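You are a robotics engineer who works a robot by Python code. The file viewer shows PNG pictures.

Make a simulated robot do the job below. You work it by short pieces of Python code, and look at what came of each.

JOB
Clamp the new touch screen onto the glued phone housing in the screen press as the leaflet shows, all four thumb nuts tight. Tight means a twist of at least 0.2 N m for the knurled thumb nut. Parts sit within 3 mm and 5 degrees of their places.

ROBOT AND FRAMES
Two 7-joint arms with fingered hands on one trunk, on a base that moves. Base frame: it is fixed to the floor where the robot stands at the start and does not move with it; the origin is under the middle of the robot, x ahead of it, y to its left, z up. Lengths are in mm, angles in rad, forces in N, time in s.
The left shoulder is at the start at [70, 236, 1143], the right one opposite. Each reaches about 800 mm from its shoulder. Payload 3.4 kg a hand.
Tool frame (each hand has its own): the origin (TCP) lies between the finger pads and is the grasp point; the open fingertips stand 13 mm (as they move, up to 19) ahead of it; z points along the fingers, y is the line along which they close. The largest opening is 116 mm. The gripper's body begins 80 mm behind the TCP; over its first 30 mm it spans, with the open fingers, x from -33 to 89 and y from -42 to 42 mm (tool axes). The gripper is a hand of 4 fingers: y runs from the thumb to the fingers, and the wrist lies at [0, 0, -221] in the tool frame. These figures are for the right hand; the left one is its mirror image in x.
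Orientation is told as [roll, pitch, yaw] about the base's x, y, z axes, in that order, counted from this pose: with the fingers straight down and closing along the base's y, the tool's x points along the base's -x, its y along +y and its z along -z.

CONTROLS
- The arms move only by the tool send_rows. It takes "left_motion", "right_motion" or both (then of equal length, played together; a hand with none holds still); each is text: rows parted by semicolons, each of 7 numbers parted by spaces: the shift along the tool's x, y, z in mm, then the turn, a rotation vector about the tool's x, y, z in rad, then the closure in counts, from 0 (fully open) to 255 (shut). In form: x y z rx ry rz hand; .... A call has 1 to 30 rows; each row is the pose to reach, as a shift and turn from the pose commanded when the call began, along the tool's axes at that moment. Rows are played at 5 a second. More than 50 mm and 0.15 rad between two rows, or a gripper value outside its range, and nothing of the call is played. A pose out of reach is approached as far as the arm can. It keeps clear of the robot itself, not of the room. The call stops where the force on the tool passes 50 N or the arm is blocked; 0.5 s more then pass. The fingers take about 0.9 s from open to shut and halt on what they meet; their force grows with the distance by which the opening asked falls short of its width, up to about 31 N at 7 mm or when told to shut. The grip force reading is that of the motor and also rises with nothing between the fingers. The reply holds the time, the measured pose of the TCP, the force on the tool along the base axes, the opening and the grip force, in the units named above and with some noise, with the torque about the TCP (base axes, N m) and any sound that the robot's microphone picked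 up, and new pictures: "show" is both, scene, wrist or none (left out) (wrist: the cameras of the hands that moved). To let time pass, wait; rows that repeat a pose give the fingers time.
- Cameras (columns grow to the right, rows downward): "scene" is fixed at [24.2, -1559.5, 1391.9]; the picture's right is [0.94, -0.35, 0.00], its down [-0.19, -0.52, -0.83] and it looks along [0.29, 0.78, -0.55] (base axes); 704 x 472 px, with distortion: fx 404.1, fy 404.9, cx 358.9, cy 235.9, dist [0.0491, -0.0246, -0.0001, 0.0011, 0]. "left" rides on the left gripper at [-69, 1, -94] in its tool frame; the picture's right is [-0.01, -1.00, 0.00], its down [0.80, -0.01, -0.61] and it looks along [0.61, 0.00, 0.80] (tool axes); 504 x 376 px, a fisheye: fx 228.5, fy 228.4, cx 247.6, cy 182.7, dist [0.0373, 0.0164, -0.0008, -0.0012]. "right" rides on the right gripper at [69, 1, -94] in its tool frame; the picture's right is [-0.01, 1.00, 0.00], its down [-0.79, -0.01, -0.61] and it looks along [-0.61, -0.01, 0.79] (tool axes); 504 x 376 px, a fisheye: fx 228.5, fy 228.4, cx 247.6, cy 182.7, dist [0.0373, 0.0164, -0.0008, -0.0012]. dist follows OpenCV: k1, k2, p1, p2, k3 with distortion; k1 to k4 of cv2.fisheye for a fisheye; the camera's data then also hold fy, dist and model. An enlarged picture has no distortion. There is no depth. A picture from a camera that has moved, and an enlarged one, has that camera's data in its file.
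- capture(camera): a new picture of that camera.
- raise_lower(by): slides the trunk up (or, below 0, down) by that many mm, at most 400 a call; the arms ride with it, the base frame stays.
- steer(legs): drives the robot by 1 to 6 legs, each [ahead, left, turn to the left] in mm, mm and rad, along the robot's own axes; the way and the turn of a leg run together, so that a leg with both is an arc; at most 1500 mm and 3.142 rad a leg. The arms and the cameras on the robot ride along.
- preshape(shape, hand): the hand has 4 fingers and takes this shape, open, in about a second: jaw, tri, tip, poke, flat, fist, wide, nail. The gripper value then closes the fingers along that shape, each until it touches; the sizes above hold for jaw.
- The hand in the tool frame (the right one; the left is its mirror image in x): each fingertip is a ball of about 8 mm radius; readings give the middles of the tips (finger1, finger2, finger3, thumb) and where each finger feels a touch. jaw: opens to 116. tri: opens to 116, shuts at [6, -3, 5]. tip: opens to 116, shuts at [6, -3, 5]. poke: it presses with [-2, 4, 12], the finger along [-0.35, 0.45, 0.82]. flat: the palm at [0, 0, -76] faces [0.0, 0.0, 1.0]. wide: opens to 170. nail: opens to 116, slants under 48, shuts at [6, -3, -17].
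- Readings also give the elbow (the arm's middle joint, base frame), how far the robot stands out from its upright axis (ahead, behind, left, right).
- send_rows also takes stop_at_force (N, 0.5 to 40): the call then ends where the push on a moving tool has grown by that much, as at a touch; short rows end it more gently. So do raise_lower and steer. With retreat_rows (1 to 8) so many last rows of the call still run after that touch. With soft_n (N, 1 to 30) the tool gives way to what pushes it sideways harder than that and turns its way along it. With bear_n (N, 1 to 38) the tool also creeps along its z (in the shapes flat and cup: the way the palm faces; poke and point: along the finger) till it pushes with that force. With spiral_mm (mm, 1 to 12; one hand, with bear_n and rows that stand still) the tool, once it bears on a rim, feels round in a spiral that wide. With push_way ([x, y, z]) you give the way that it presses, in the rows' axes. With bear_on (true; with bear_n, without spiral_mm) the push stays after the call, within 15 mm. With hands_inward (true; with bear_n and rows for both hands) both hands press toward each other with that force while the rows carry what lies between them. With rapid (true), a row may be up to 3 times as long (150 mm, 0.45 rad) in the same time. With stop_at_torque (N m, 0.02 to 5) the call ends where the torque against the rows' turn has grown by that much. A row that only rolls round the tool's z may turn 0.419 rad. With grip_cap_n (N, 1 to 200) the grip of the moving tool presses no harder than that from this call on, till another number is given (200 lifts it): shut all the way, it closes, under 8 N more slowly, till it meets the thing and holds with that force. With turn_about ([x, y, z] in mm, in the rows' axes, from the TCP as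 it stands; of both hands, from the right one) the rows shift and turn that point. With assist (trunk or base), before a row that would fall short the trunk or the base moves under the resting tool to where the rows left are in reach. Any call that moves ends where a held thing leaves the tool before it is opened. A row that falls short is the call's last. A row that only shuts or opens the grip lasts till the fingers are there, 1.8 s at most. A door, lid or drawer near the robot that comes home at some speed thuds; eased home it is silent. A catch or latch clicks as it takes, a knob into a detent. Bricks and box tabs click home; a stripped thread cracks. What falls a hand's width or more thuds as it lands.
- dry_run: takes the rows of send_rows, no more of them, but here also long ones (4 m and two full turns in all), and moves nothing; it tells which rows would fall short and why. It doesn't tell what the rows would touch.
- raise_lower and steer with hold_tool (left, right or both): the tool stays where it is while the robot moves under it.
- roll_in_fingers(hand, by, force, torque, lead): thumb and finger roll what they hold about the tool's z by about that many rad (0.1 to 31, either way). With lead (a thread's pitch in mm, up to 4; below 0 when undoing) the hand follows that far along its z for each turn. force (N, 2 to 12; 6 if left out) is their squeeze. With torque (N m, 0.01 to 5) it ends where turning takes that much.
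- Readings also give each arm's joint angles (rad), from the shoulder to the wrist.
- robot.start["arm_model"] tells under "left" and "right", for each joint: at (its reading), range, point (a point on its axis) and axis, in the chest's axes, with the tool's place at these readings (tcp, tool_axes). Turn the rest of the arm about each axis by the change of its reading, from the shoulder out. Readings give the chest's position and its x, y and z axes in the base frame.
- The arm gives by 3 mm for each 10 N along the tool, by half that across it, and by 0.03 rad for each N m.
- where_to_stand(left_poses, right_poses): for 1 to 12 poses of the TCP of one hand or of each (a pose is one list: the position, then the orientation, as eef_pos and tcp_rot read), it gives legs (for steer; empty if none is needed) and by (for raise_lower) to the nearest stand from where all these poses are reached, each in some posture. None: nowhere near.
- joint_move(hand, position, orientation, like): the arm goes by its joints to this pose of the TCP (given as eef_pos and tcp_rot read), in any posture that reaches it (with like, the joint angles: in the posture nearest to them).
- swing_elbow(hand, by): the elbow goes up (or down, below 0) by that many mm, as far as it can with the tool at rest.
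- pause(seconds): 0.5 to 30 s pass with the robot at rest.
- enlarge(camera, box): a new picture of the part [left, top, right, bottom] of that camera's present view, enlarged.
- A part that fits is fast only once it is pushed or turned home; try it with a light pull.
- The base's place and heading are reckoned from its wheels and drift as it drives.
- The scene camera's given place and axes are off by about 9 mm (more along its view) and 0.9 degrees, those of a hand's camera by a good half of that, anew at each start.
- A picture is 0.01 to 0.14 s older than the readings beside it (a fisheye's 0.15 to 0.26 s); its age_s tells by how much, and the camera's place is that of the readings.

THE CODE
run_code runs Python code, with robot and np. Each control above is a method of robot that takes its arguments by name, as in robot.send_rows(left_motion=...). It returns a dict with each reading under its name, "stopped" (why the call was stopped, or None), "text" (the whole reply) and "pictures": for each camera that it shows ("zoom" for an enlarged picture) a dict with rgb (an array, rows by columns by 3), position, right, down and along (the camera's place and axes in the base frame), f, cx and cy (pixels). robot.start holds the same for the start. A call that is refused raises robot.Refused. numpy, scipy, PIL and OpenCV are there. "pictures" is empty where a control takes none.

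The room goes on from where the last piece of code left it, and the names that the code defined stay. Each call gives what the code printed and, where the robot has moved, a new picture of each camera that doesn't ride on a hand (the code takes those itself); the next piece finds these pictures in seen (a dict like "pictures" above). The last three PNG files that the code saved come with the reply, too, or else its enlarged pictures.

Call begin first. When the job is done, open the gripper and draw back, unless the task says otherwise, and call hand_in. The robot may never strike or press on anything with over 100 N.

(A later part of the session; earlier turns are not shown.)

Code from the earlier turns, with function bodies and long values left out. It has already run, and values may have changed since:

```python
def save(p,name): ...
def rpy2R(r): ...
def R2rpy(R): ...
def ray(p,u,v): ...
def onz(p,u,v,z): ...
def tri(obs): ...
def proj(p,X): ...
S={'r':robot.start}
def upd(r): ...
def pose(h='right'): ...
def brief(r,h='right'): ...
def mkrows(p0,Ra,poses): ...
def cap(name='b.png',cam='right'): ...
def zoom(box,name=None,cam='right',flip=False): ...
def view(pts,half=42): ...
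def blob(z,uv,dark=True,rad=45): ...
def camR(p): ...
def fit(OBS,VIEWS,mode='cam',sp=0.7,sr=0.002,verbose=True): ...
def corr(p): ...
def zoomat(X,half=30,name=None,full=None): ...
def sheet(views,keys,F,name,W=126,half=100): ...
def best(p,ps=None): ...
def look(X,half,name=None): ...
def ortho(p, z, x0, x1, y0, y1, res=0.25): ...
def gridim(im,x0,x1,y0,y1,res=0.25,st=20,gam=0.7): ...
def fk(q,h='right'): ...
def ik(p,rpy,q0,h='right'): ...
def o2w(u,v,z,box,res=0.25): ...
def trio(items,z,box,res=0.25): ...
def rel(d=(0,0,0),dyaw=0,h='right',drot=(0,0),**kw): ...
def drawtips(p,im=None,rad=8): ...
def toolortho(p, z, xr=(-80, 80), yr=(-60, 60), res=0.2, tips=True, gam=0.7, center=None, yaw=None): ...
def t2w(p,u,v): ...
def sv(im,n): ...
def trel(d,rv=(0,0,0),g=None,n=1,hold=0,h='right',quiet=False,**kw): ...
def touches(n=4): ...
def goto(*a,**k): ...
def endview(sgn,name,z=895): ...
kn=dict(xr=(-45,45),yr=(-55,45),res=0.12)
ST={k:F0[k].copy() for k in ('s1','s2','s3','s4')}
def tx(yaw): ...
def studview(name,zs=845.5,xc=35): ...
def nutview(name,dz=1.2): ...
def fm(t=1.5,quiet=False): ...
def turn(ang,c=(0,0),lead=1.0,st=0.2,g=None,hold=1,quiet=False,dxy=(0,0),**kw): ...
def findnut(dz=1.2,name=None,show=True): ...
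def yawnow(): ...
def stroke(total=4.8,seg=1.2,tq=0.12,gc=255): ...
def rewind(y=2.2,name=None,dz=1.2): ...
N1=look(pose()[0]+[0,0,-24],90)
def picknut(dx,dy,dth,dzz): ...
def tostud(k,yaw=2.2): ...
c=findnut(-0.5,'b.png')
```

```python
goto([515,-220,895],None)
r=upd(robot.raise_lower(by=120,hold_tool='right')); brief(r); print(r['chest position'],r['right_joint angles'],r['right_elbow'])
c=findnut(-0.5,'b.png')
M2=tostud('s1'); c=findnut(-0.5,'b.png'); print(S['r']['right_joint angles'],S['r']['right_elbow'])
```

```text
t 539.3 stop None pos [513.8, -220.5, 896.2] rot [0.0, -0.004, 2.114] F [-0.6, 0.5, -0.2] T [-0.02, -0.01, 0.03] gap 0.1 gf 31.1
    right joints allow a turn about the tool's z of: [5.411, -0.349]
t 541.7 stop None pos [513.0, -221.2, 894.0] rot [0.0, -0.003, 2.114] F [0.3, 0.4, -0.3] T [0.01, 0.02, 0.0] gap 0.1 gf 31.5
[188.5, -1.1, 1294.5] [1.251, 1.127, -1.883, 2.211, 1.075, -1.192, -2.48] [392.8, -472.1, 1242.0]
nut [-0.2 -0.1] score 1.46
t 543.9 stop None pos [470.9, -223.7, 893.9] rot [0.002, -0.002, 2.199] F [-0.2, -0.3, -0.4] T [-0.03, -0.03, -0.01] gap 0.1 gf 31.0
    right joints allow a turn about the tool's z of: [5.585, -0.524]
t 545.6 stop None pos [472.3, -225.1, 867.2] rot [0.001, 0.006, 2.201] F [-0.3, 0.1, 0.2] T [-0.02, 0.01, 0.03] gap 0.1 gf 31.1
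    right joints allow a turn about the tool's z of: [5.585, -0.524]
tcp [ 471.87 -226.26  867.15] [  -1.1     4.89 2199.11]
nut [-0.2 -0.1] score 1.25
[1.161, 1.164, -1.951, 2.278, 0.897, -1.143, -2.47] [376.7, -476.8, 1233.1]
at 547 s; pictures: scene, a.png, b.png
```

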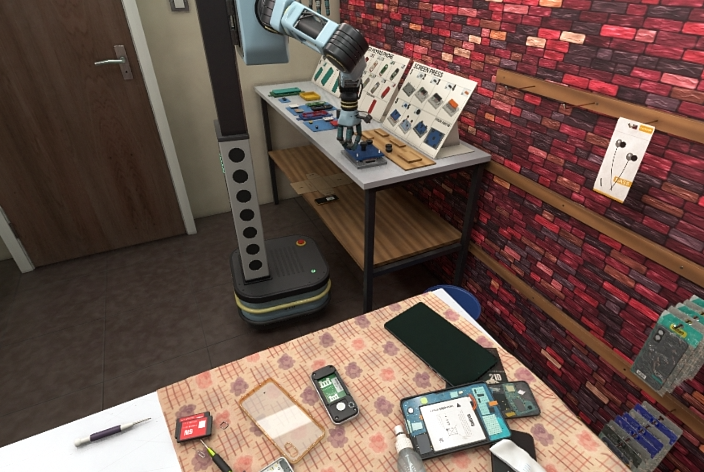

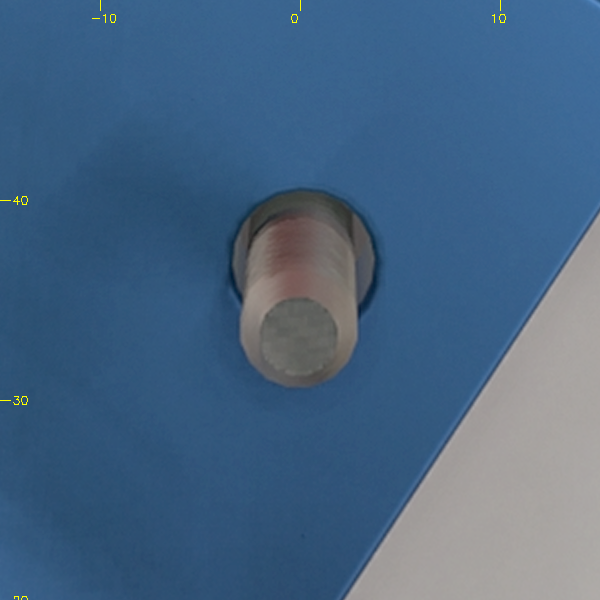

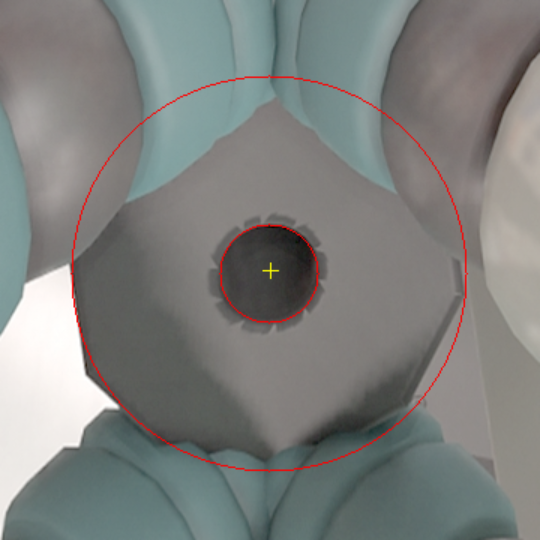

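```python
trel([33.0,0.05,0],n=6,hold=2)
r=trel([0,0,16],n=24,stop_at_force=2.5)
F,T=fm(2)
c=findnut(-0.5,'b.png')
zoom([343,145,379,169],'c.png',cam='scene')
```

```text
t 548.3 stop None pos [490.8, -252.0, 865.5] rot [-0.001, 0.004, 2.201] F [0.6, -0.3, -0.3] T [0.04, 0.03, 0.02] gap 0.1 gf 31.1
    right joints allow a turn about the tool's z of: [5.76, -0.349]
t 553.5 stop stopped in row 23 (right hand): the force on the tool changed by as much as was asked; the commanded pose now lies on the row's line, as far along as the tool got pos [490.9, -252.0, 851.8] rot [0.001, 0.004, 2.201] F [0.2, -1.0, -0.8] T [0.0, 0.0, -0.01] gap 0.1 gf 31.1
    right joints allow a turn about the tool's z of: [5.76, -0.524] | stopped in row 23 (right hand): the force on the tool changed by as much as was asked; the commanded pose now lies on the row's line, as far along as the tool got
pos [ 490.9 -252.   851.8] Ftool [-0.27  1.04  0.5 ] Ttool [-0.018, -0.026, -0.01]
nut [-0.1 -0.2] score 0.92
at 556 s; pictures: scene, b.png, c.png
```

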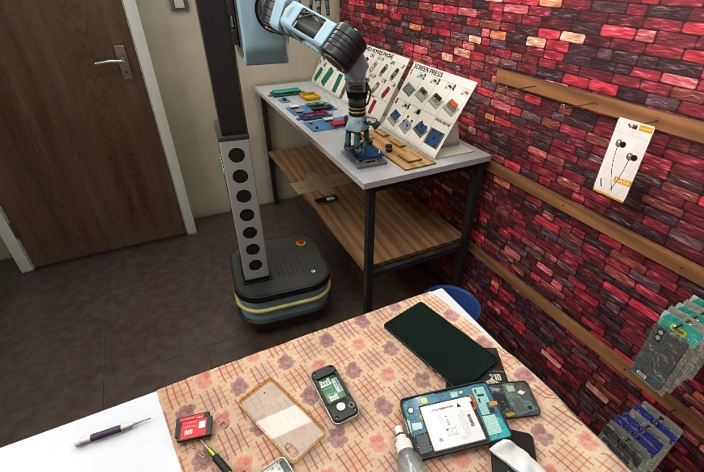

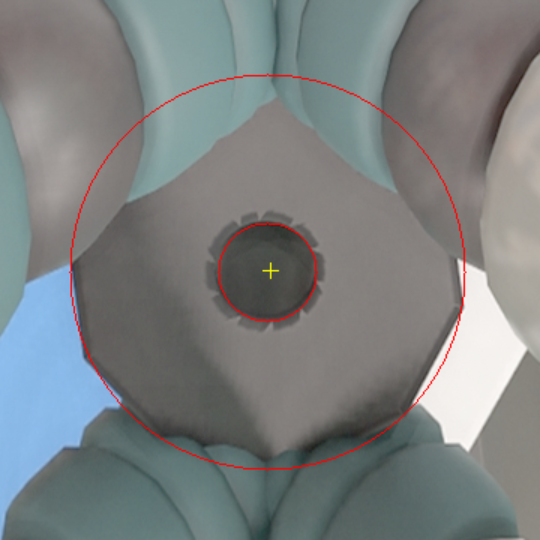

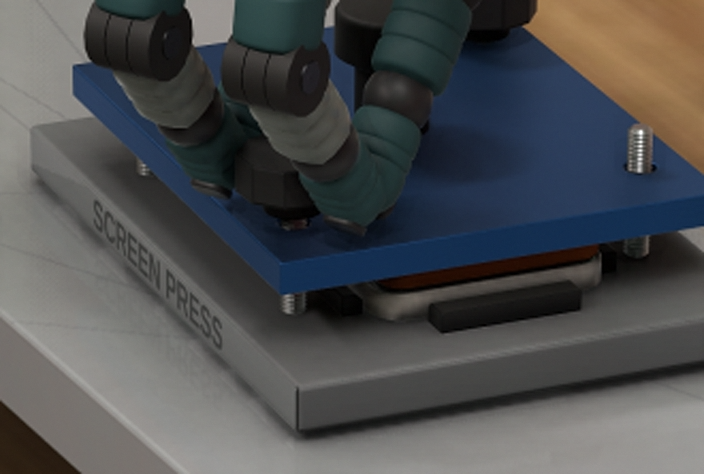

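```python
r=trel([0,0,2],n=6,stop_at_force=2.5); F,T=fm(1.5)
assert F[2]<-0.8
s=stroke()
zoom([343,145,379,169],'b.png',cam='scene')
trel([0,0,0],g=222,hold=2,quiet=True); trel([0,0,-1.5],hold=1,quiet=True)
rewind(name='a.png')
zoom([343,145,379,169],'c.png',cam='scene'); brief(S['r'])
```

```text
t 557.8 stop stopped in row 6 (right hand): the force on the tool changed by as much as was asked; the commanded pose now lies on the row's line, as far along as the tool got pos [490.9, -252.0, 851.7] rot [-0.001, 0.004, 2.201] F [0.2, -1.0, 1.0] T [-0.01, -0.01, 0.02] gap 0.1 gf 31.0
    right joints allow a turn about the tool's z of: [5.76, -0.524] | stopped in row 6 (right hand): the force on the tool changed by as much as was asked; the commanded pose now lies on the row's line, as far along as the tool got
pos [ 490.9 -252.   851.5] Ftool [ 1.58  0.9  -0.79] Ttool [-0.029, -0.046, 0.03]
Traceback (most recent call last):
  File "code94", line 3, in <module>
    assert F[2]<-0.8
           ^^^^^^^^^
AssertionError
at 559 s; pictures: scene
```

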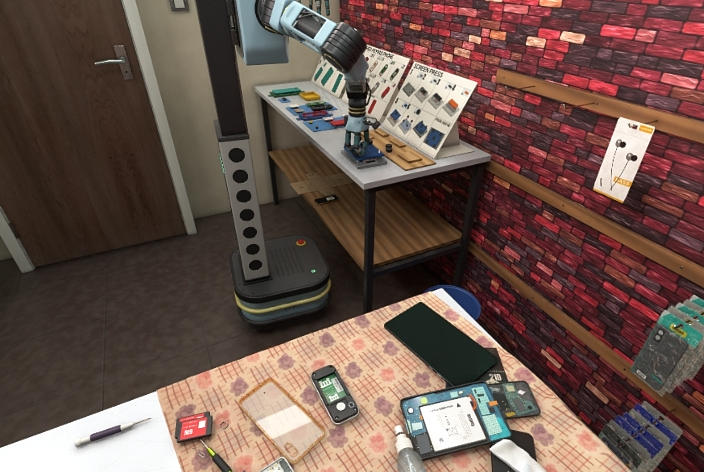

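```python
s=stroke()
zoom([343,145,379,169],'b.png',cam='scene')
trel([0,0,0],g=222,hold=2,quiet=True); trel([0,0,-1.5],hold=1,quiet=True)
rewind(name='a.png')
zoom([343,145,379,169],'c.png',cam='scene'); brief(S['r'])
```

```text
[(1.0, [0.4, -4.1, -0.9], np.float64(-0.04)), (-0.2, [-2.4, -2.2, -1.3], np.float64(-0.04)), (-1.41, [-4.3, 1.1, -1.6], np.float64(-0.01)), (-2.6, [-1.7, 3.6, -2.3], np.float64(-0.05))]
nut [-0.7  0.3] score 1.03
t 582.0 stop None pos [491.2, -251.5, 852.5] rot [0.001, 0.001, 2.195] F [0.5, -0.5, -0.4] T [0.01, 0.01, 0.01] gap 15.7 gf 0.0
at 582 s; pictures: scene, b.png, a.png, c.png
```

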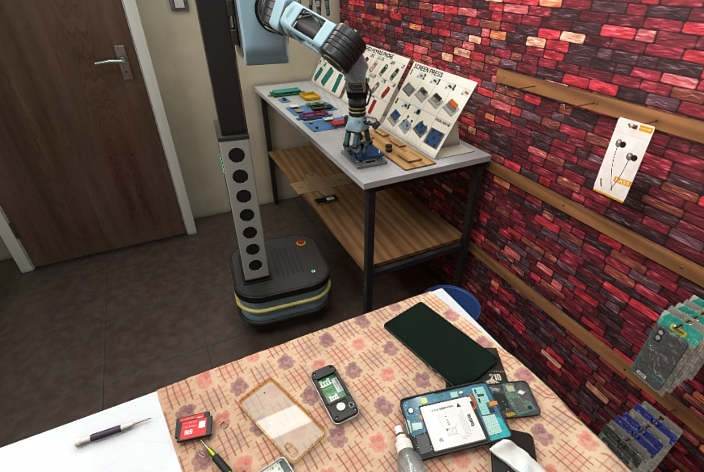

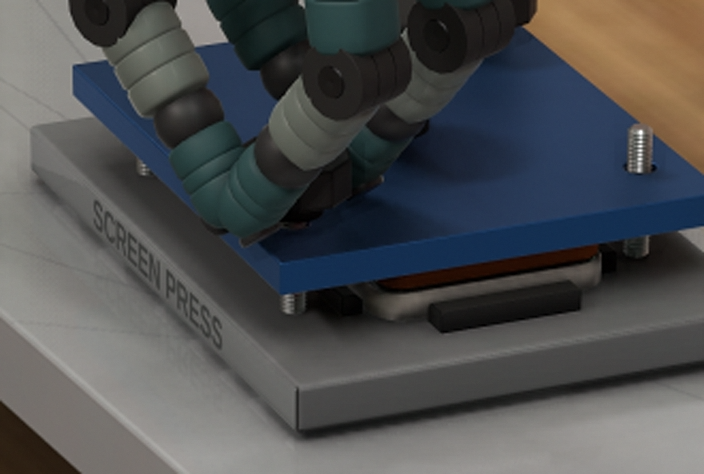

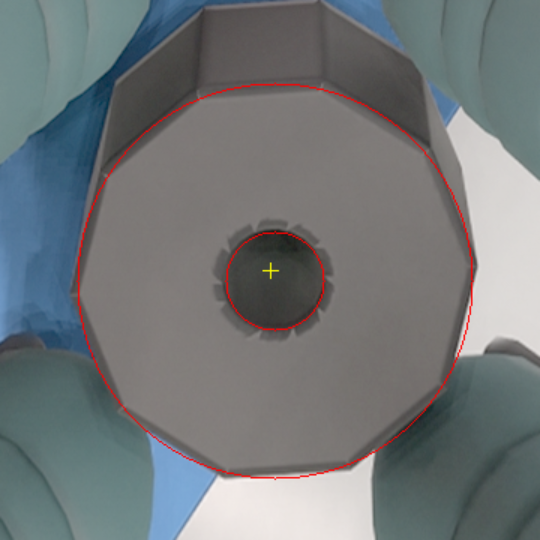

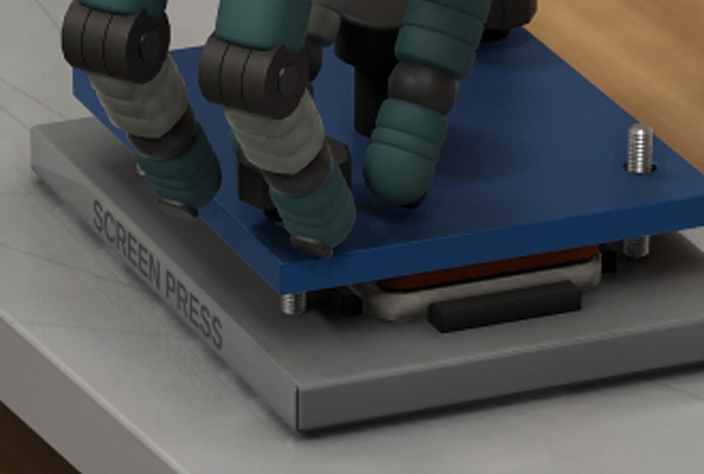

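```python
def side(k,name=None):
    u,v=proj(seen['scene'],ST[k]+[-1,-12,-32])[0]; return zoom([u-12,v-10,u+12,v+6],name,cam='scene')
print(proj(seen['scene'],ST['s1'])[0],proj(seen['scene'],ST['s4'])[0])
SB={'s1':[345,145,369,161],'s4':[358,135,382,151],'s3':[364,144,388,160],'s2':[337,138,361,154]}
turn(2.45,lead=0,st=0.3,quiet=True); zoom(SB['s1'],'a.png',cam='scene'); turn(-2.45,lead=0,st=0.3,quiet=True)
s=stroke()
trel([0,0,0],g=222,hold=2,quiet=True)
turn(-2.35,lead=0,st=0.3,quiet=True); zoom(SB['s1'],'b.png',cam='scene')
rewind(name='c.png'); brief(S['r'])
```

```text
[354.58 148.82] [366.72 137.22]
   [(1.0, [1.3, -3.8, 0.2], np.float64(-0.01)), (-0.2, [-1.5, -4.4, 0.9], np.float64(-0.05)), (-1.4, [-3.6, -1.7, 0.2], np.float64(-0.05)), (-2.6, [0.2, 1.0, -1.1], np.float64(-0.02))]
nut [-0.9 -0.3] score 1.06
t 609.9 stop None pos [491.3, -251.9, 851.3] rot [0.004, 0.002, 2.2] F [0.6, 0.1, 0.4] T [0.02, 0.01, 0.05] gap 14.7 gf 0.1
at 610 s; pictures: scene, a.png, b.png, c.png
```

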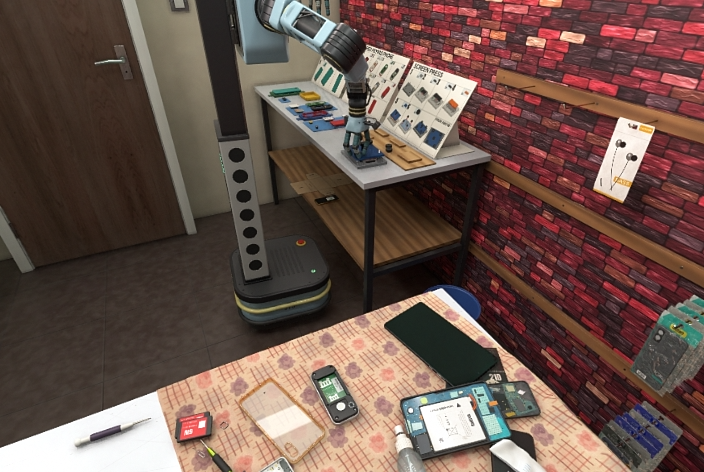

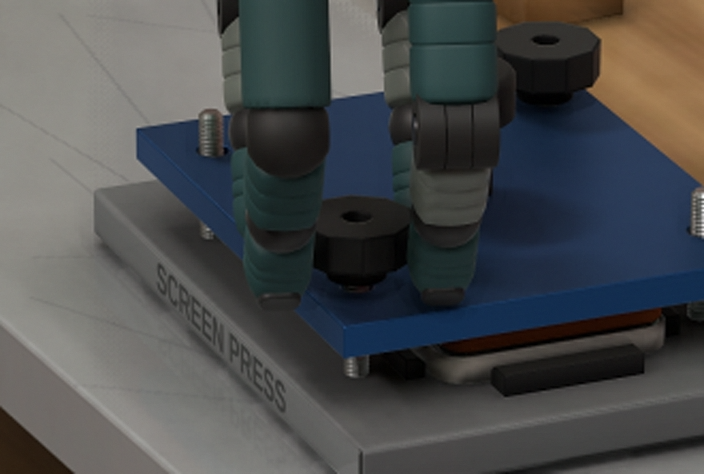

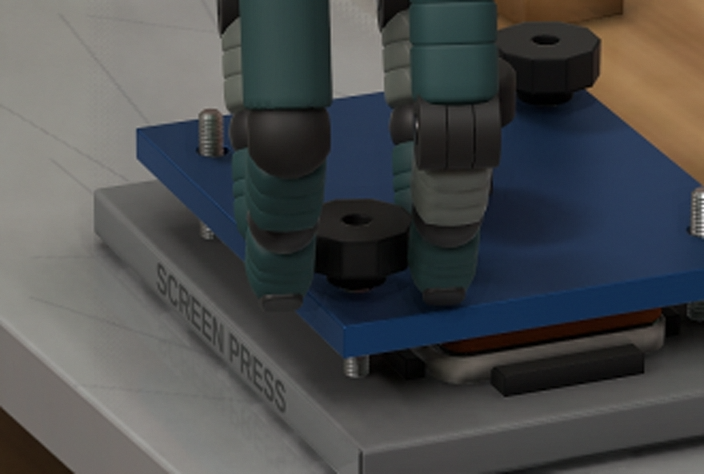

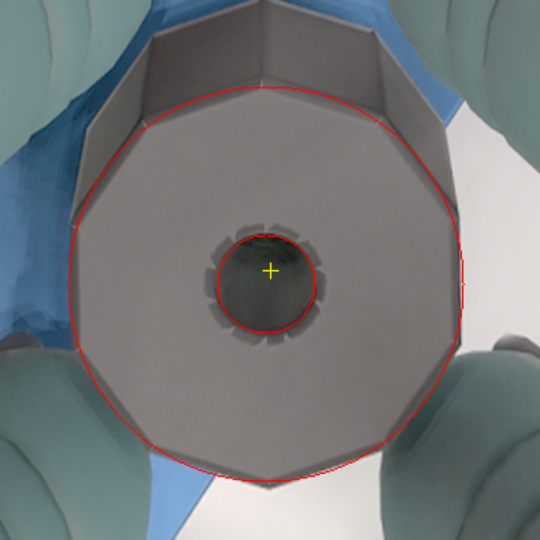

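```python
trel([0,0,-1.0],hold=1,quiet=True)
s=stroke()
trel([0,0,0],g=222,hold=2,quiet=True)
turn(-(-0.25-yawnow()),lead=0,st=0.3,quiet=True); zoom(SB['s1'],'a.png',cam='scene')
trel([0,0,-45],n=5)
goto([661.7,-154,895],[0,0.002,-0.39],g=212,step=25)
goto([661.7,-154,846],[0,0.002,-0.39],step=12,hold=2)
N1=look(pose()[0]+[0,0,-24],90); print(N1['tcp'][0],R2rpy(N1['tcp'][1])*1000)
sv(toolortho(N1,821,**kn),'b.png')
```

```text
[(1.0, [1.0, -0.6, 0.0], np.float64(-0.05)), (-0.2, [-1.2, -2.4, -0.4], np.float64(-0.0)), (-1.4, [-3.2, -1.1, 0.1], np.float64(-0.03)), (-2.6, [-2.5, 1.6, -1.0], np.float64(-0.03))]
t 631.0 stop None pos [490.6, -250.4, 896.4] rot [-0.008, -0.004, -0.253] F [-0.8, -0.1, -0.3] T [-0.04, -0.04, 0.0] gap 15.4 gf 0.0
    right joints allow a turn about the tool's z of: [3.316, -2.793]
t 633.3 stop None pos [662.0, -154.0, 895.3] rot [0.002, 0.005, -0.386] F [0.9, -0.5, 0.1] T [-0.01, 0.02, 0.0] gap 18.8 gf 0.0
    right joints allow a turn about the tool's z of: [4.014, -2.793]
t 634.7 stop None pos [661.5, -153.8, 846.1] rot [0.001, -0.003, -0.394] F [-0.2, 0.5, -0.8] T [0.03, 0.01, -0.01] gap 18.8 gf 0.1
    right joints allow a turn about the tool's z of: [4.014, -2.793]
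[ 661.79 -153.95  846.19] [   2.14   -1.76 -393.92]
at 635 s; pictures: scene, a.png, b.png
```

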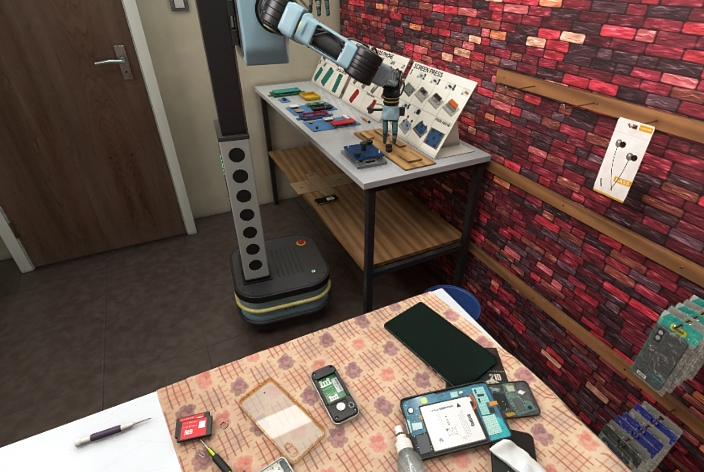

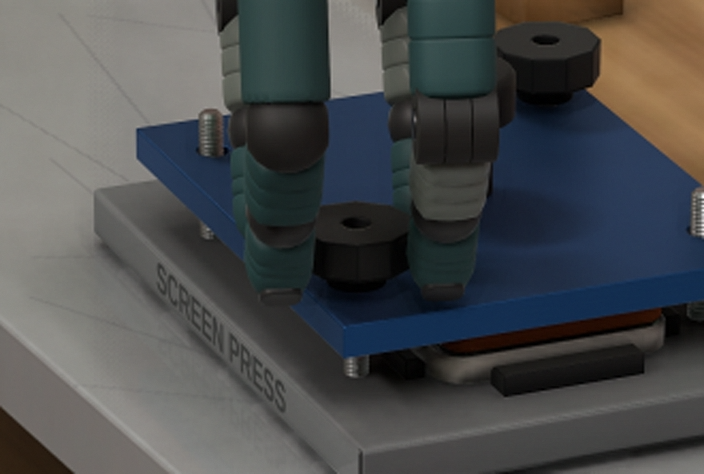

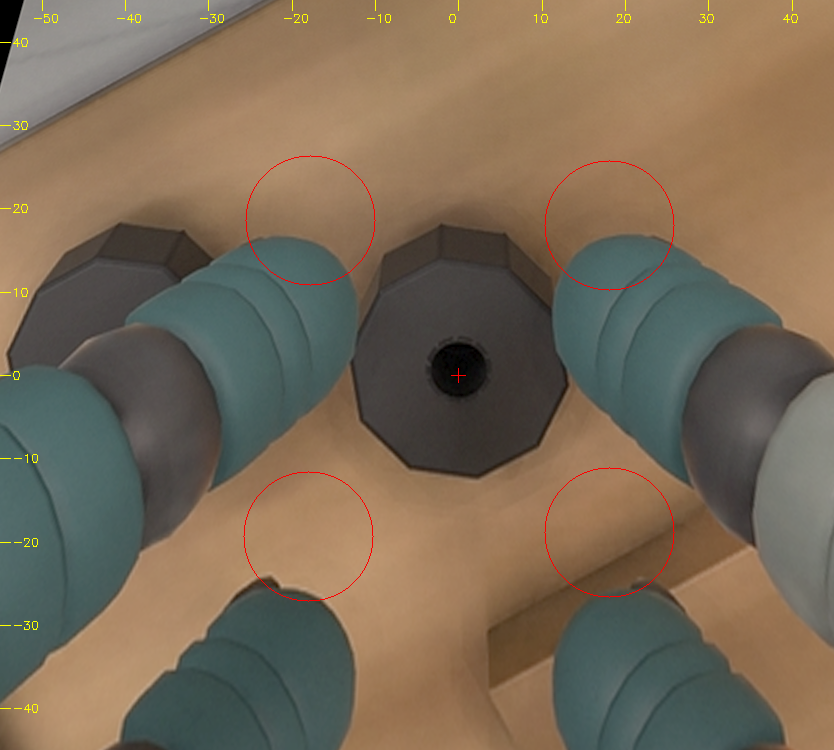

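```python
c=picknut(0.7,0.1,0.13,23.5)
```

```text
t 636.5 stop None pos [661.3, -154.6, 837.4] rot [-0.003, 0.002, -0.525] F [0.2, 1.2, 0.7] T [-0.01, 0.01, -0.02] gap 17.1 gf 0.1
    right joints allow a turn about the tool's z of: [3.84, -2.793]
t 639.1 stop None pos [661.7, -152.6, 821.8] rot [-0.003, 0.002, -0.525] F [-0.5, 0.2, 0.1] T [-0.01, -0.04, 0.02] gap 17.1 gf 0.1
    right joints allow a turn about the tool's z of: [3.84, -2.793]
nut [ 0.1 -0.9] score 1.01
t 643.2 stop None pos [661.2, -154.8, 822.1] rot [-0.003, 0.002, -0.525] F [-0.5, 0.3, 0.1] T [-0.03, -0.02, 0.06] gap 2.8 gf 1.1
    right joints allow a turn about the tool's z of: [3.84, -2.793] | right_touch: [[15.1, 1.9, 3.4], -, -, -]
[[19.1, 2.0, 2.2], [-19.3, 2.7, 1.3], [-18.9, -4.2, 4.1], [19.6, -4.6, 2.7]]
t 646.1 stop None pos [660.0, -154.3, 827.6] rot [-0.003, 0.002, -0.525] F [-0.1, -0.1, -0.9] T [0.01, 0.02, -0.01] gap 0.0 gf 21.6
    right joints allow a turn about the tool's z of: [3.84, -2.793]
nut [ 0.7 -1.9] score 0.83
at 648 s; pictures: scene, a.png, b.png, c.png
```

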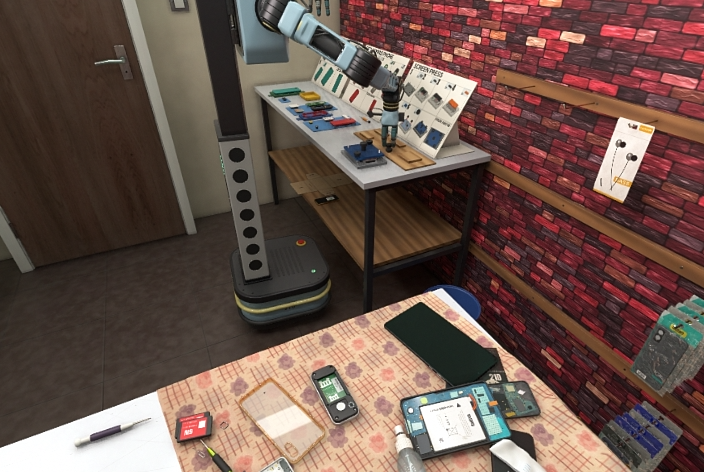

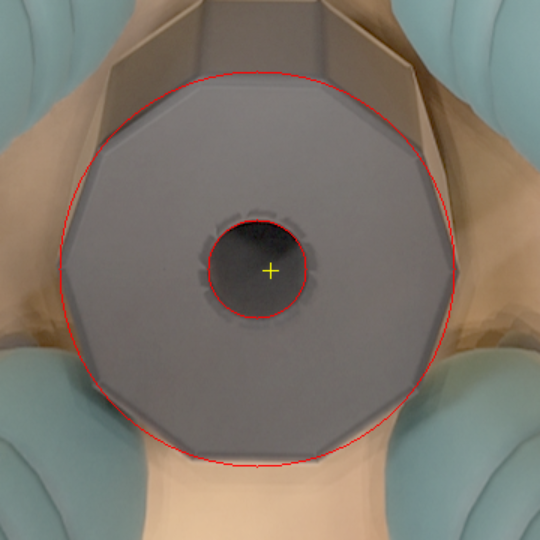

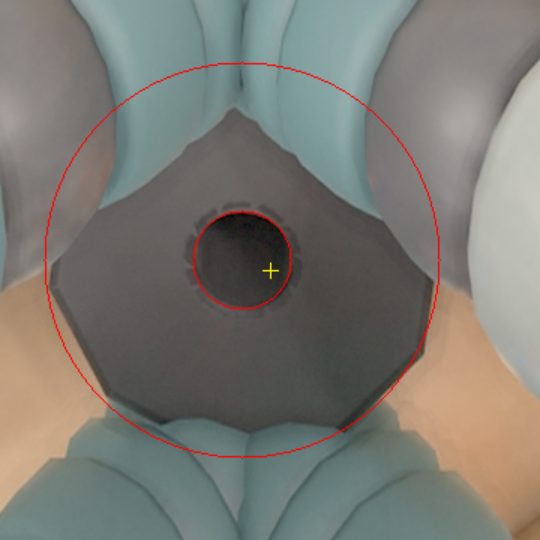

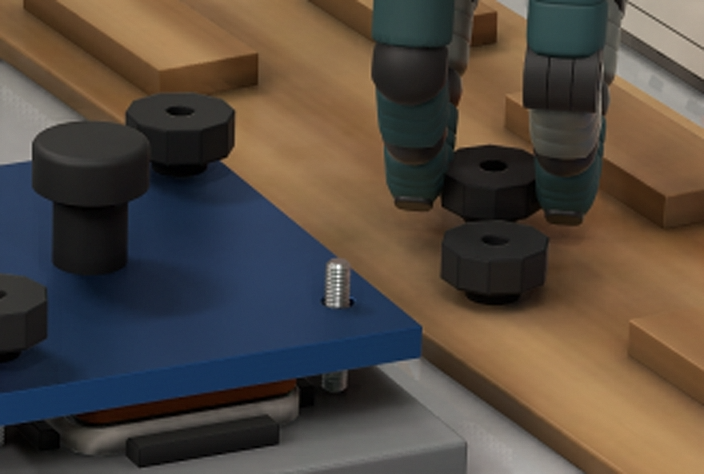

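```python
trel([0,0,3.5],n=4,hold=1,stop_at_force=2)
trel([0,0,0],g=218,hold=3)
trel([0,0,2.6],n=3,hold=1,stop_at_force=2)
c=findnut(0.3,'a.png')
```

```text
t 649.2 stop None pos [660.7, -154.8, 824.3] rot [-0.003, 0.0, -0.525] F [0.0, 0.2, -0.7] T [0.0, 0.01, -0.03] gap 0.0 gf 22.0
    right joints allow a turn about the tool's z of: [3.84, -2.793]
t 650.8 stop None pos [660.7, -154.6, 824.3] rot [-0.003, 0.002, -0.525] F [0.5, 0.4, 0.1] T [0.04, 0.01, 0.01] gap 17.1 gf 0.0
    right joints allow a turn about the tool's z of: [3.84, -2.793]
t 651.9 stop None pos [660.8, -154.1, 821.0] rot [-0.003, 0.002, -0.525] F [0.0, -0.4, 1.2] T [-0.03, 0.02, 0.03] gap 17.1 gf 0.0
    right joints allow a turn about the tool's z of: [3.84, -2.793] | right_touch: [-, -, -, [16.1, -17.9, 14.2]]
nut [-0.1 -3.4] score 1.0
at 652 s; pictures: scene, a.png
```

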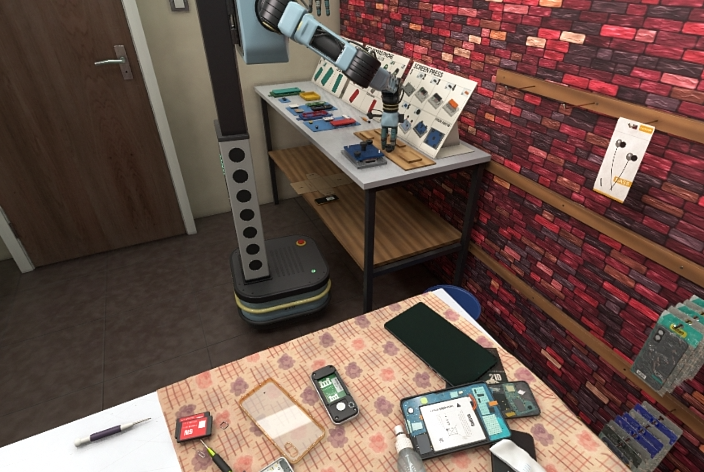

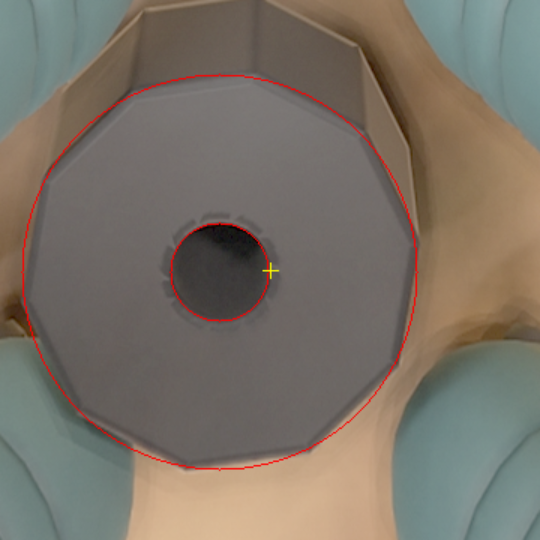

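```python
trel([0,0,-0.8],hold=0,quiet=True)
trel([0,-3.4,0],rv=(0,0,-0.14),n=3,hold=1)
trel([0,0,0.5],hold=1,quiet=True)
c=findnut(0.5,'a.png')
if abs(c[1])>0.4: trel([0,c[1],0],hold=1,quiet=True)
trel([0,0,0],g=232,hold=1,quiet=True)
r=trel([0,0,0],g=255,hold=3); print(r['right_fingertips'])
trel([0,0,-5],n=4,hold=2)
rows='; '.join('%g %g %g 0 0 0 255'%(x,y,z) for x,y,z in [(2,0,0),(-2,0,-3),(2,2,0),(0,0,-3),(0,0,0),(0,0,0)])
upd(robot.send_rows(right_motion=rows))
c=findnut(0.5,'b.png'); zoom([360,135,400,162],'c.png',cam='scene')
```

```text
t 654.2 stop None pos [658.1, -157.2, 822.9] rot [0.002, 0.005, -0.384] F [-0.4, 0.1, -0.6] T [-0.01, -0.01, -0.01] gap 16.9 gf 0.0
    right joints allow a turn about the tool's z of: [4.014, -2.793]
nut [0.5 0.6] score 1.04
t 658.4 stop None pos [658.0, -155.5, 821.9] rot [0.002, 0.005, -0.384] F [0.7, -0.1, -0.4] T [-0.01, -0.01, -0.01] gap 0.0 gf 21.7
    right joints allow a turn about the tool's z of: [4.014, -2.793]
[[19.2, 4.1, 4.7], [-18.6, 2.4, 3.2], [-19.0, -5.3, 4.5], [19.1, -2.2, 2.7]]
t 659.7 stop None pos [658.4, -157.3, 825.9] rot [0.002, 0.005, -0.384] F [-0.7, -0.2, 0.3] T [0.02, -0.01, 0.02] gap 0.0 gf 21.6
    right joints allow a turn about the tool's z of: [4.014, -2.793]
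nut [-0.4 -1. ] score 0.99
at 662 s; pictures: scene, a.png, b.png, c.png
```

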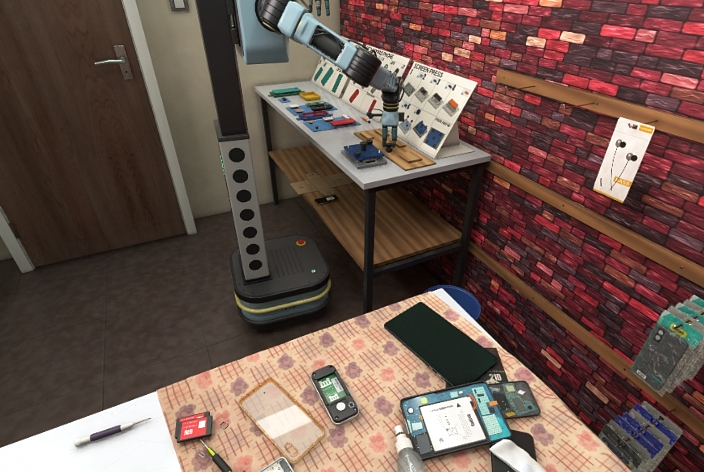

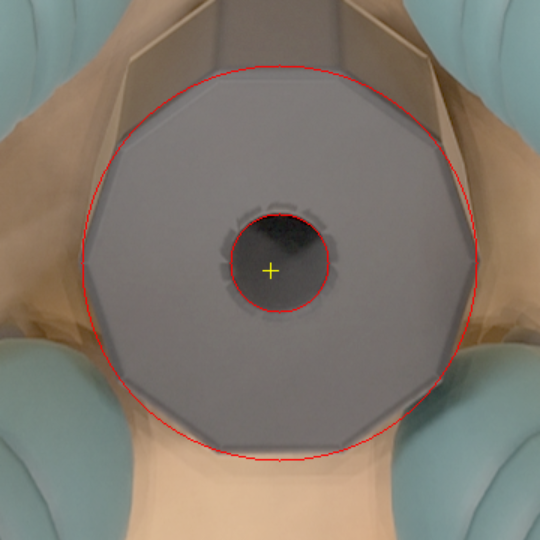

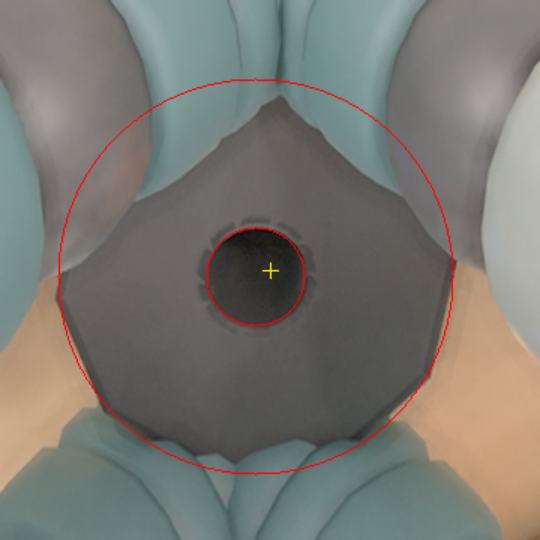

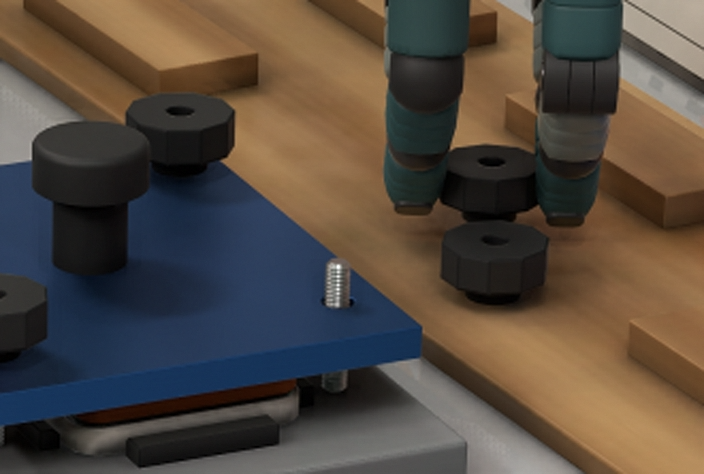

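```python
trel([0,0,-12],n=4,hold=1); c=findnut(0.3,'b.png')
assert abs(c[0])<1.2 and abs(c[1])<2
trel([0,0,-55],n=8)
M2=tostud('s2'); c=findnut(0.3,'b.png'); print(S['r']['right_joint angles'],S['r']['right_elbow'])
```

```text
t 662.9 stop None pos [659.3, -156.9, 838.3] rot [0.002, 0.005, -0.384] F [0.1, 1.1, 0.1] T [-0.03, 0.02, 0.01] gap 0.0 gf 21.7
    right joints allow a turn about the tool's z of: [4.014, -2.793]
nut [-0.3 -0.9] score 0.79
t 665.5 stop None pos [658.9, -157.0, 894.3] rot [0.003, 0.001, -0.382] F [-0.2, -0.4, -1.0] T [-0.03, 0.01, -0.01] gap 0.0 gf 22.2
    right joints allow a turn about the tool's z of: [4.014, -2.793]
t 670.9 stop None pos [467.2, -134.3, 892.3] rot [0.005, -0.004, 2.199] F [0.3, 0.2, -0.4] T [0.02, 0.0, 0.0] gap 0.0 gf 22.0
    right joints allow a turn about the tool's z of: [6.283, -1.047]
t 672.7 stop None pos [466.5, -134.9, 865.5] rot [0.001, 0.003, 2.199] F [-0.1, -0.1, -0.3] T [-0.01, 0.01, -0.02] gap 0.0 gf 21.8
    right joints allow a turn about the tool's z of: [6.283, -1.047]
tcp [ 466.5  -136.13  866.19] [   2.53    3.46 2200.42]
nut [-0.4 -0.9] score 1.27
[1.164, 0.808, -1.958, 2.211, 0.901, -1.241, -2.19] [446.3, -417.0, 1204.1]
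at 674 s; pictures: scene, a.png, b.png
```

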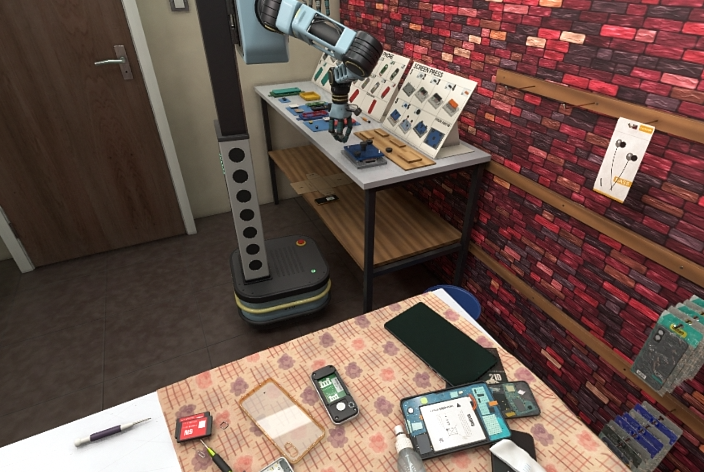

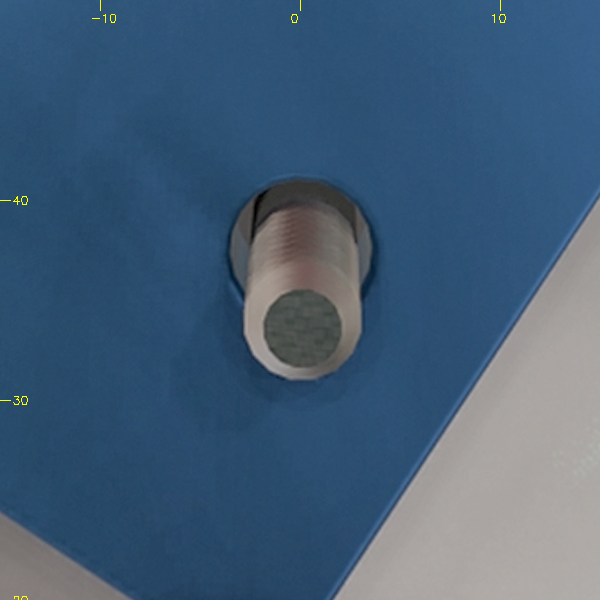

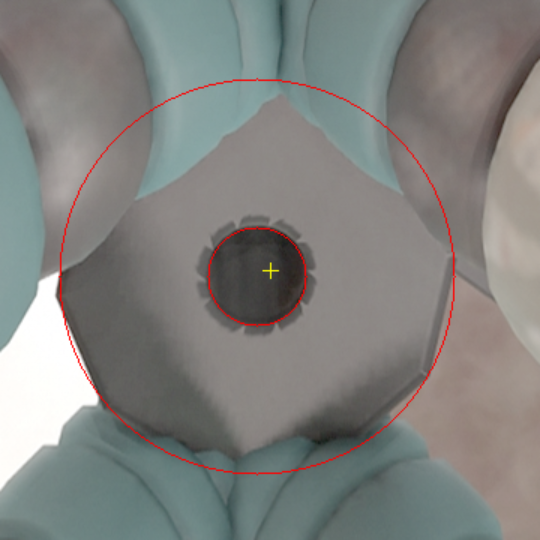

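```python
trel([33.65,1.05,0],n=6,hold=2)
r=trel([0,0,16],n=24,stop_at_force=2.5)
F,T=fm(2)
r=trel([0,0,2],n=6,stop_at_force=2.5); F,T=fm(1.5)
c=findnut(0.3,'b.png')
zoom(SB['s2'],'c.png',cam='scene')
```

```text
t 675.4 stop None pos [485.8, -164.6, 866.9] rot [0.001, 0.003, 2.199] F [0.1, -0.4, 0.5] T [-0.01, -0.01, 0.0] gap 0.0 gf 21.9
    right joints allow a turn about the tool's z of: [6.283, -0.873]
t 679.9 stop stopped in row 20 (right hand): the force on the tool changed by as much as was asked; the commanded pose now lies on the row's line, as far along as the tool got pos [485.6, -162.0, 852.3] rot [0.001, 0.003, 2.199] F [0.1, 1.4, -1.6] T [-0.01, 0.04, 0.04] gap 0.0 gf 25.1
    right joints allow a turn about the tool's z of: [6.283, -0.873] | stopped in row 20 (right hand): the force on the tool changed by as much as was asked; the commanded pose now lies on the row's line, as far along as the tool got
pos [ 486.4 -163.7  853.5] Ftool [-2.18  0.27 -0.21] Ttool [-0.052, -0.013, -0.01]
t 683.8 stop stopped in row 6 (right hand): the force on the tool changed by as much as was asked; the commanded pose now lies on the row's line, as far along as the tool got pos [486.7, -162.5, 851.5] rot [0.001, 0.003, 2.199] F [-2.7, 1.5, 1.8] T [0.02, 0.0, 0.03] gap 0.0 gf 31.2
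    right joints allow a turn about the tool's z of: [6.283, -0.873] | stopped in row 6 (right hand): the force on the tool changed by as much as was asked; the commanded pose now lies on the row's line, as far along as the tool got
pos [ 486.7 -162.5  851.5] Ftool [-2.27  1.44 -1.71] Ttool [-0.002, -0.014, -0.04]
nut [-0.7 -0.9] score 1.02
at 686 s; pictures: scene, b.png, c.png
```

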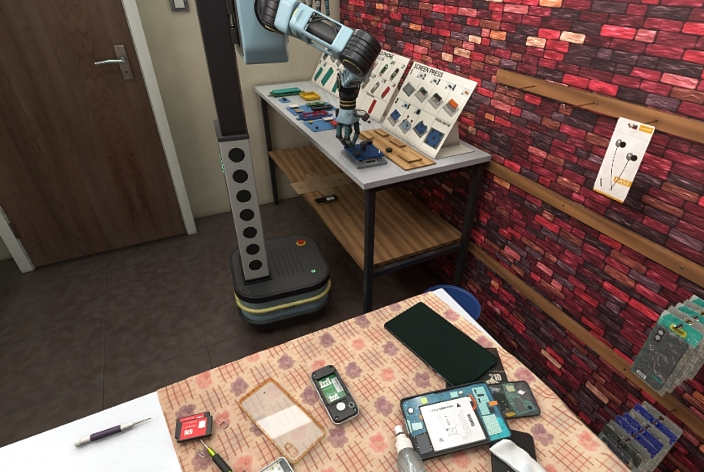

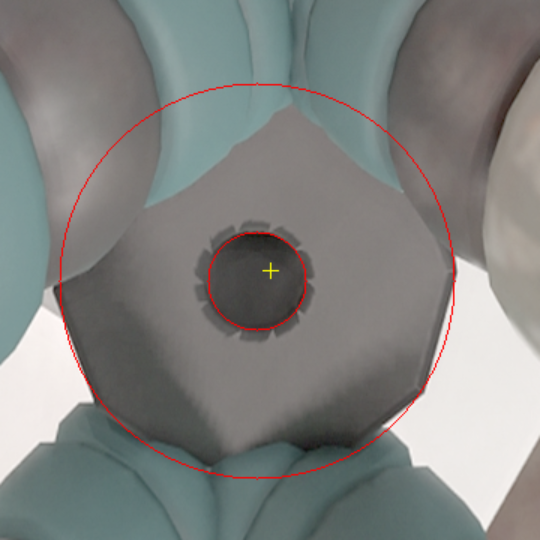

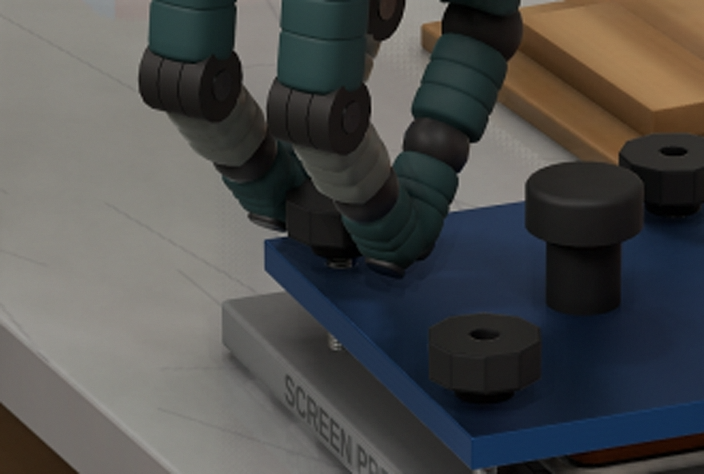

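```python
def first_stroke(c):
    out=[]
    for i in range(4):
        r=turn(1.2,c,st=0.12,stop_at_torque=0.15,quiet=True); F,T=fm(1,True); out.append((round(yawnow(),2),np.round(F,1).tolist(),round(float(T[2]),3)))
        if r['stopped'] or np.abs(F).max()>10: print('STOP',r['stopped']); break
    print(out)
trel([-0.4,0.2,0],hold=0,quiet=True)
first_stroke((-0.2,-0.9))
trel([0,0,0],g=222,hold=2,quiet=True); trel([0,0,-1.5],hold=1,quiet=True)
c=findnut(1.2); trel([0,c[1],0],hold=1,quiet=True)
turn(-(-0.25-yawnow()),lead=0,st=0.3,quiet=True); zoom(SB['s2'],'b.png',cam='scene')
rewind(name='a.png')
s=stroke()
if not s:
    rewind(name='a.png'); s=stroke()
trel([0,0,0],g=222,hold=2,quiet=True)
turn(-(-0.25-yawnow()),lead=0,st=0.3,quiet=True); zoom(SB['s2'],'c.png',cam='scene'); brief(S['r'])
```

```text
[(1.0, [-2.7, -1.5, -0.5], -0.02), (-0.2, [-1.5, -1.5, -1.2], -0.03), (-1.4, [-2.3, -0.8, 1.5], -0.04), (-2.6, [-0.1, 1.0, -1.0], -0.03)]
nut [ 0.1 -1.3] score 1.4
nut [0.1 0.2] score 1.16
   [(1.0, [0.7, -3.5, -0.2], np.float64(-0.03)), (-0.2, [-3.7, -1.9, 0.2], np.float64(-0.04)), (-1.4, [-2.2, 1.5, -0.1], np.float64(-0.02)), (-2.6, [2.4, 1.2, -0.1], np.float64(-0.02))]
nut [ 1.8 -0.7] score 1.16
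   [(1.0, [1.9, -2.0, 0.3], np.float64(-0.02)), (-0.2, [-0.5, -2.8, -0.5], np.float64(-0.03)), (-1.4, [-3.2, -1.9, 0.9], np.float64(-0.05)), (-2.6, [0.1, 0.5, 0.4], np.float64(0.01))]
t 751.3 stop None pos [486.5, -162.1, 852.6] rot [-0.001, 0.001, -0.248] F [-0.5, 0.2, -0.6] T [0.0, 0.01, -0.01] gap 14.1 gf 0.1
    right joints allow a turn about the tool's z of: [4.189, -3.491]
at 751 s; pictures: scene, b.png, a.png, c.png
```

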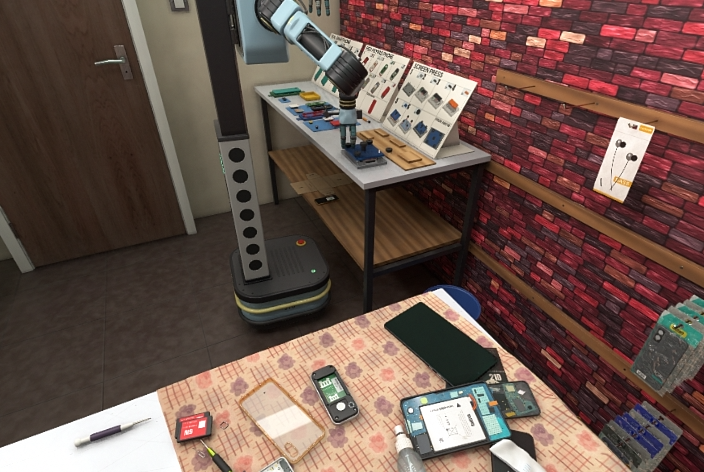

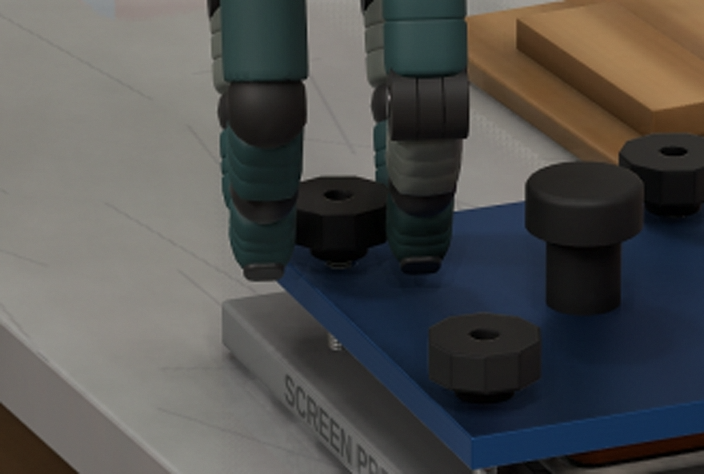

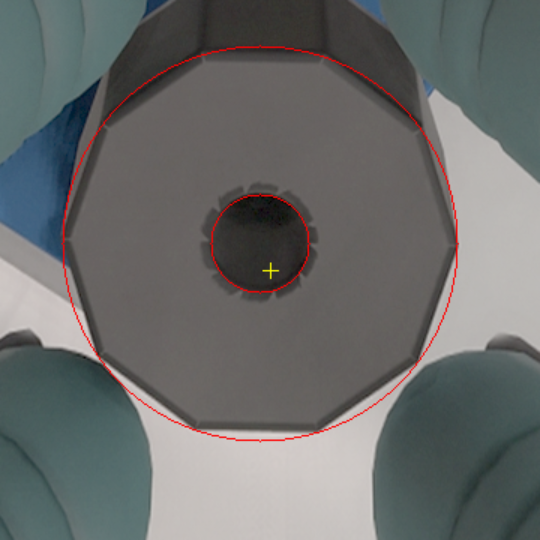

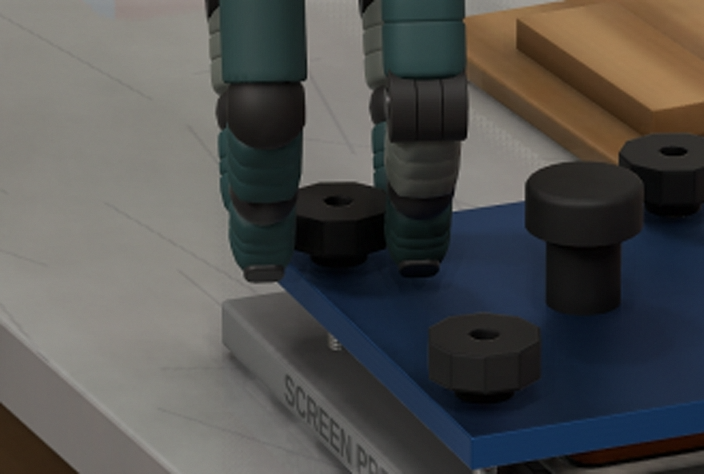

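```python
trel([0,0,-45],n=5)
goto([645.5,-193,895],[0,0.002,-0.39],g=212,step=25)
goto([645.5,-193,846],[0,0.002,-0.39],step=12,hold=2)
N1=look(pose()[0]+[0,0,-24],90); print(N1['tcp'][0],R2rpy(N1['tcp'][1])*1000)
sv(toolortho(N1,821,**kn),'b.png')
```

```text
t 752.7 stop None pos [486.5, -162.0, 897.0] rot [-0.001, -0.001, -0.25] F [-0.2, -0.1, -0.2] T [0.0, 0.0, -0.04] gap 14.1 gf 0.0
    right joints allow a turn about the tool's z of: [4.189, -3.142]
t 755.7 stop None pos [645.9, -192.8, 894.2] rot [-0.003, 0.004, -0.392] F [0.1, -0.8, -0.4] T [-0.03, -0.02, -0.03] gap 17.9 gf 0.2
    right joints allow a turn about the tool's z of: [4.189, -2.793]
t 757.3 stop None pos [646.5, -191.6, 846.9] rot [0.003, -0.002, -0.392] F [0.3, -1.0, -0.1] T [-0.03, 0.0, 0.03] gap 17.9 gf 0.1
    right joints allow a turn about the tool's z of: [4.189, -2.793]
[ 646.6  -192.7   846.92] [   4.44   -2.01 -391.88]
at 758 s; pictures: scene, b.png
```

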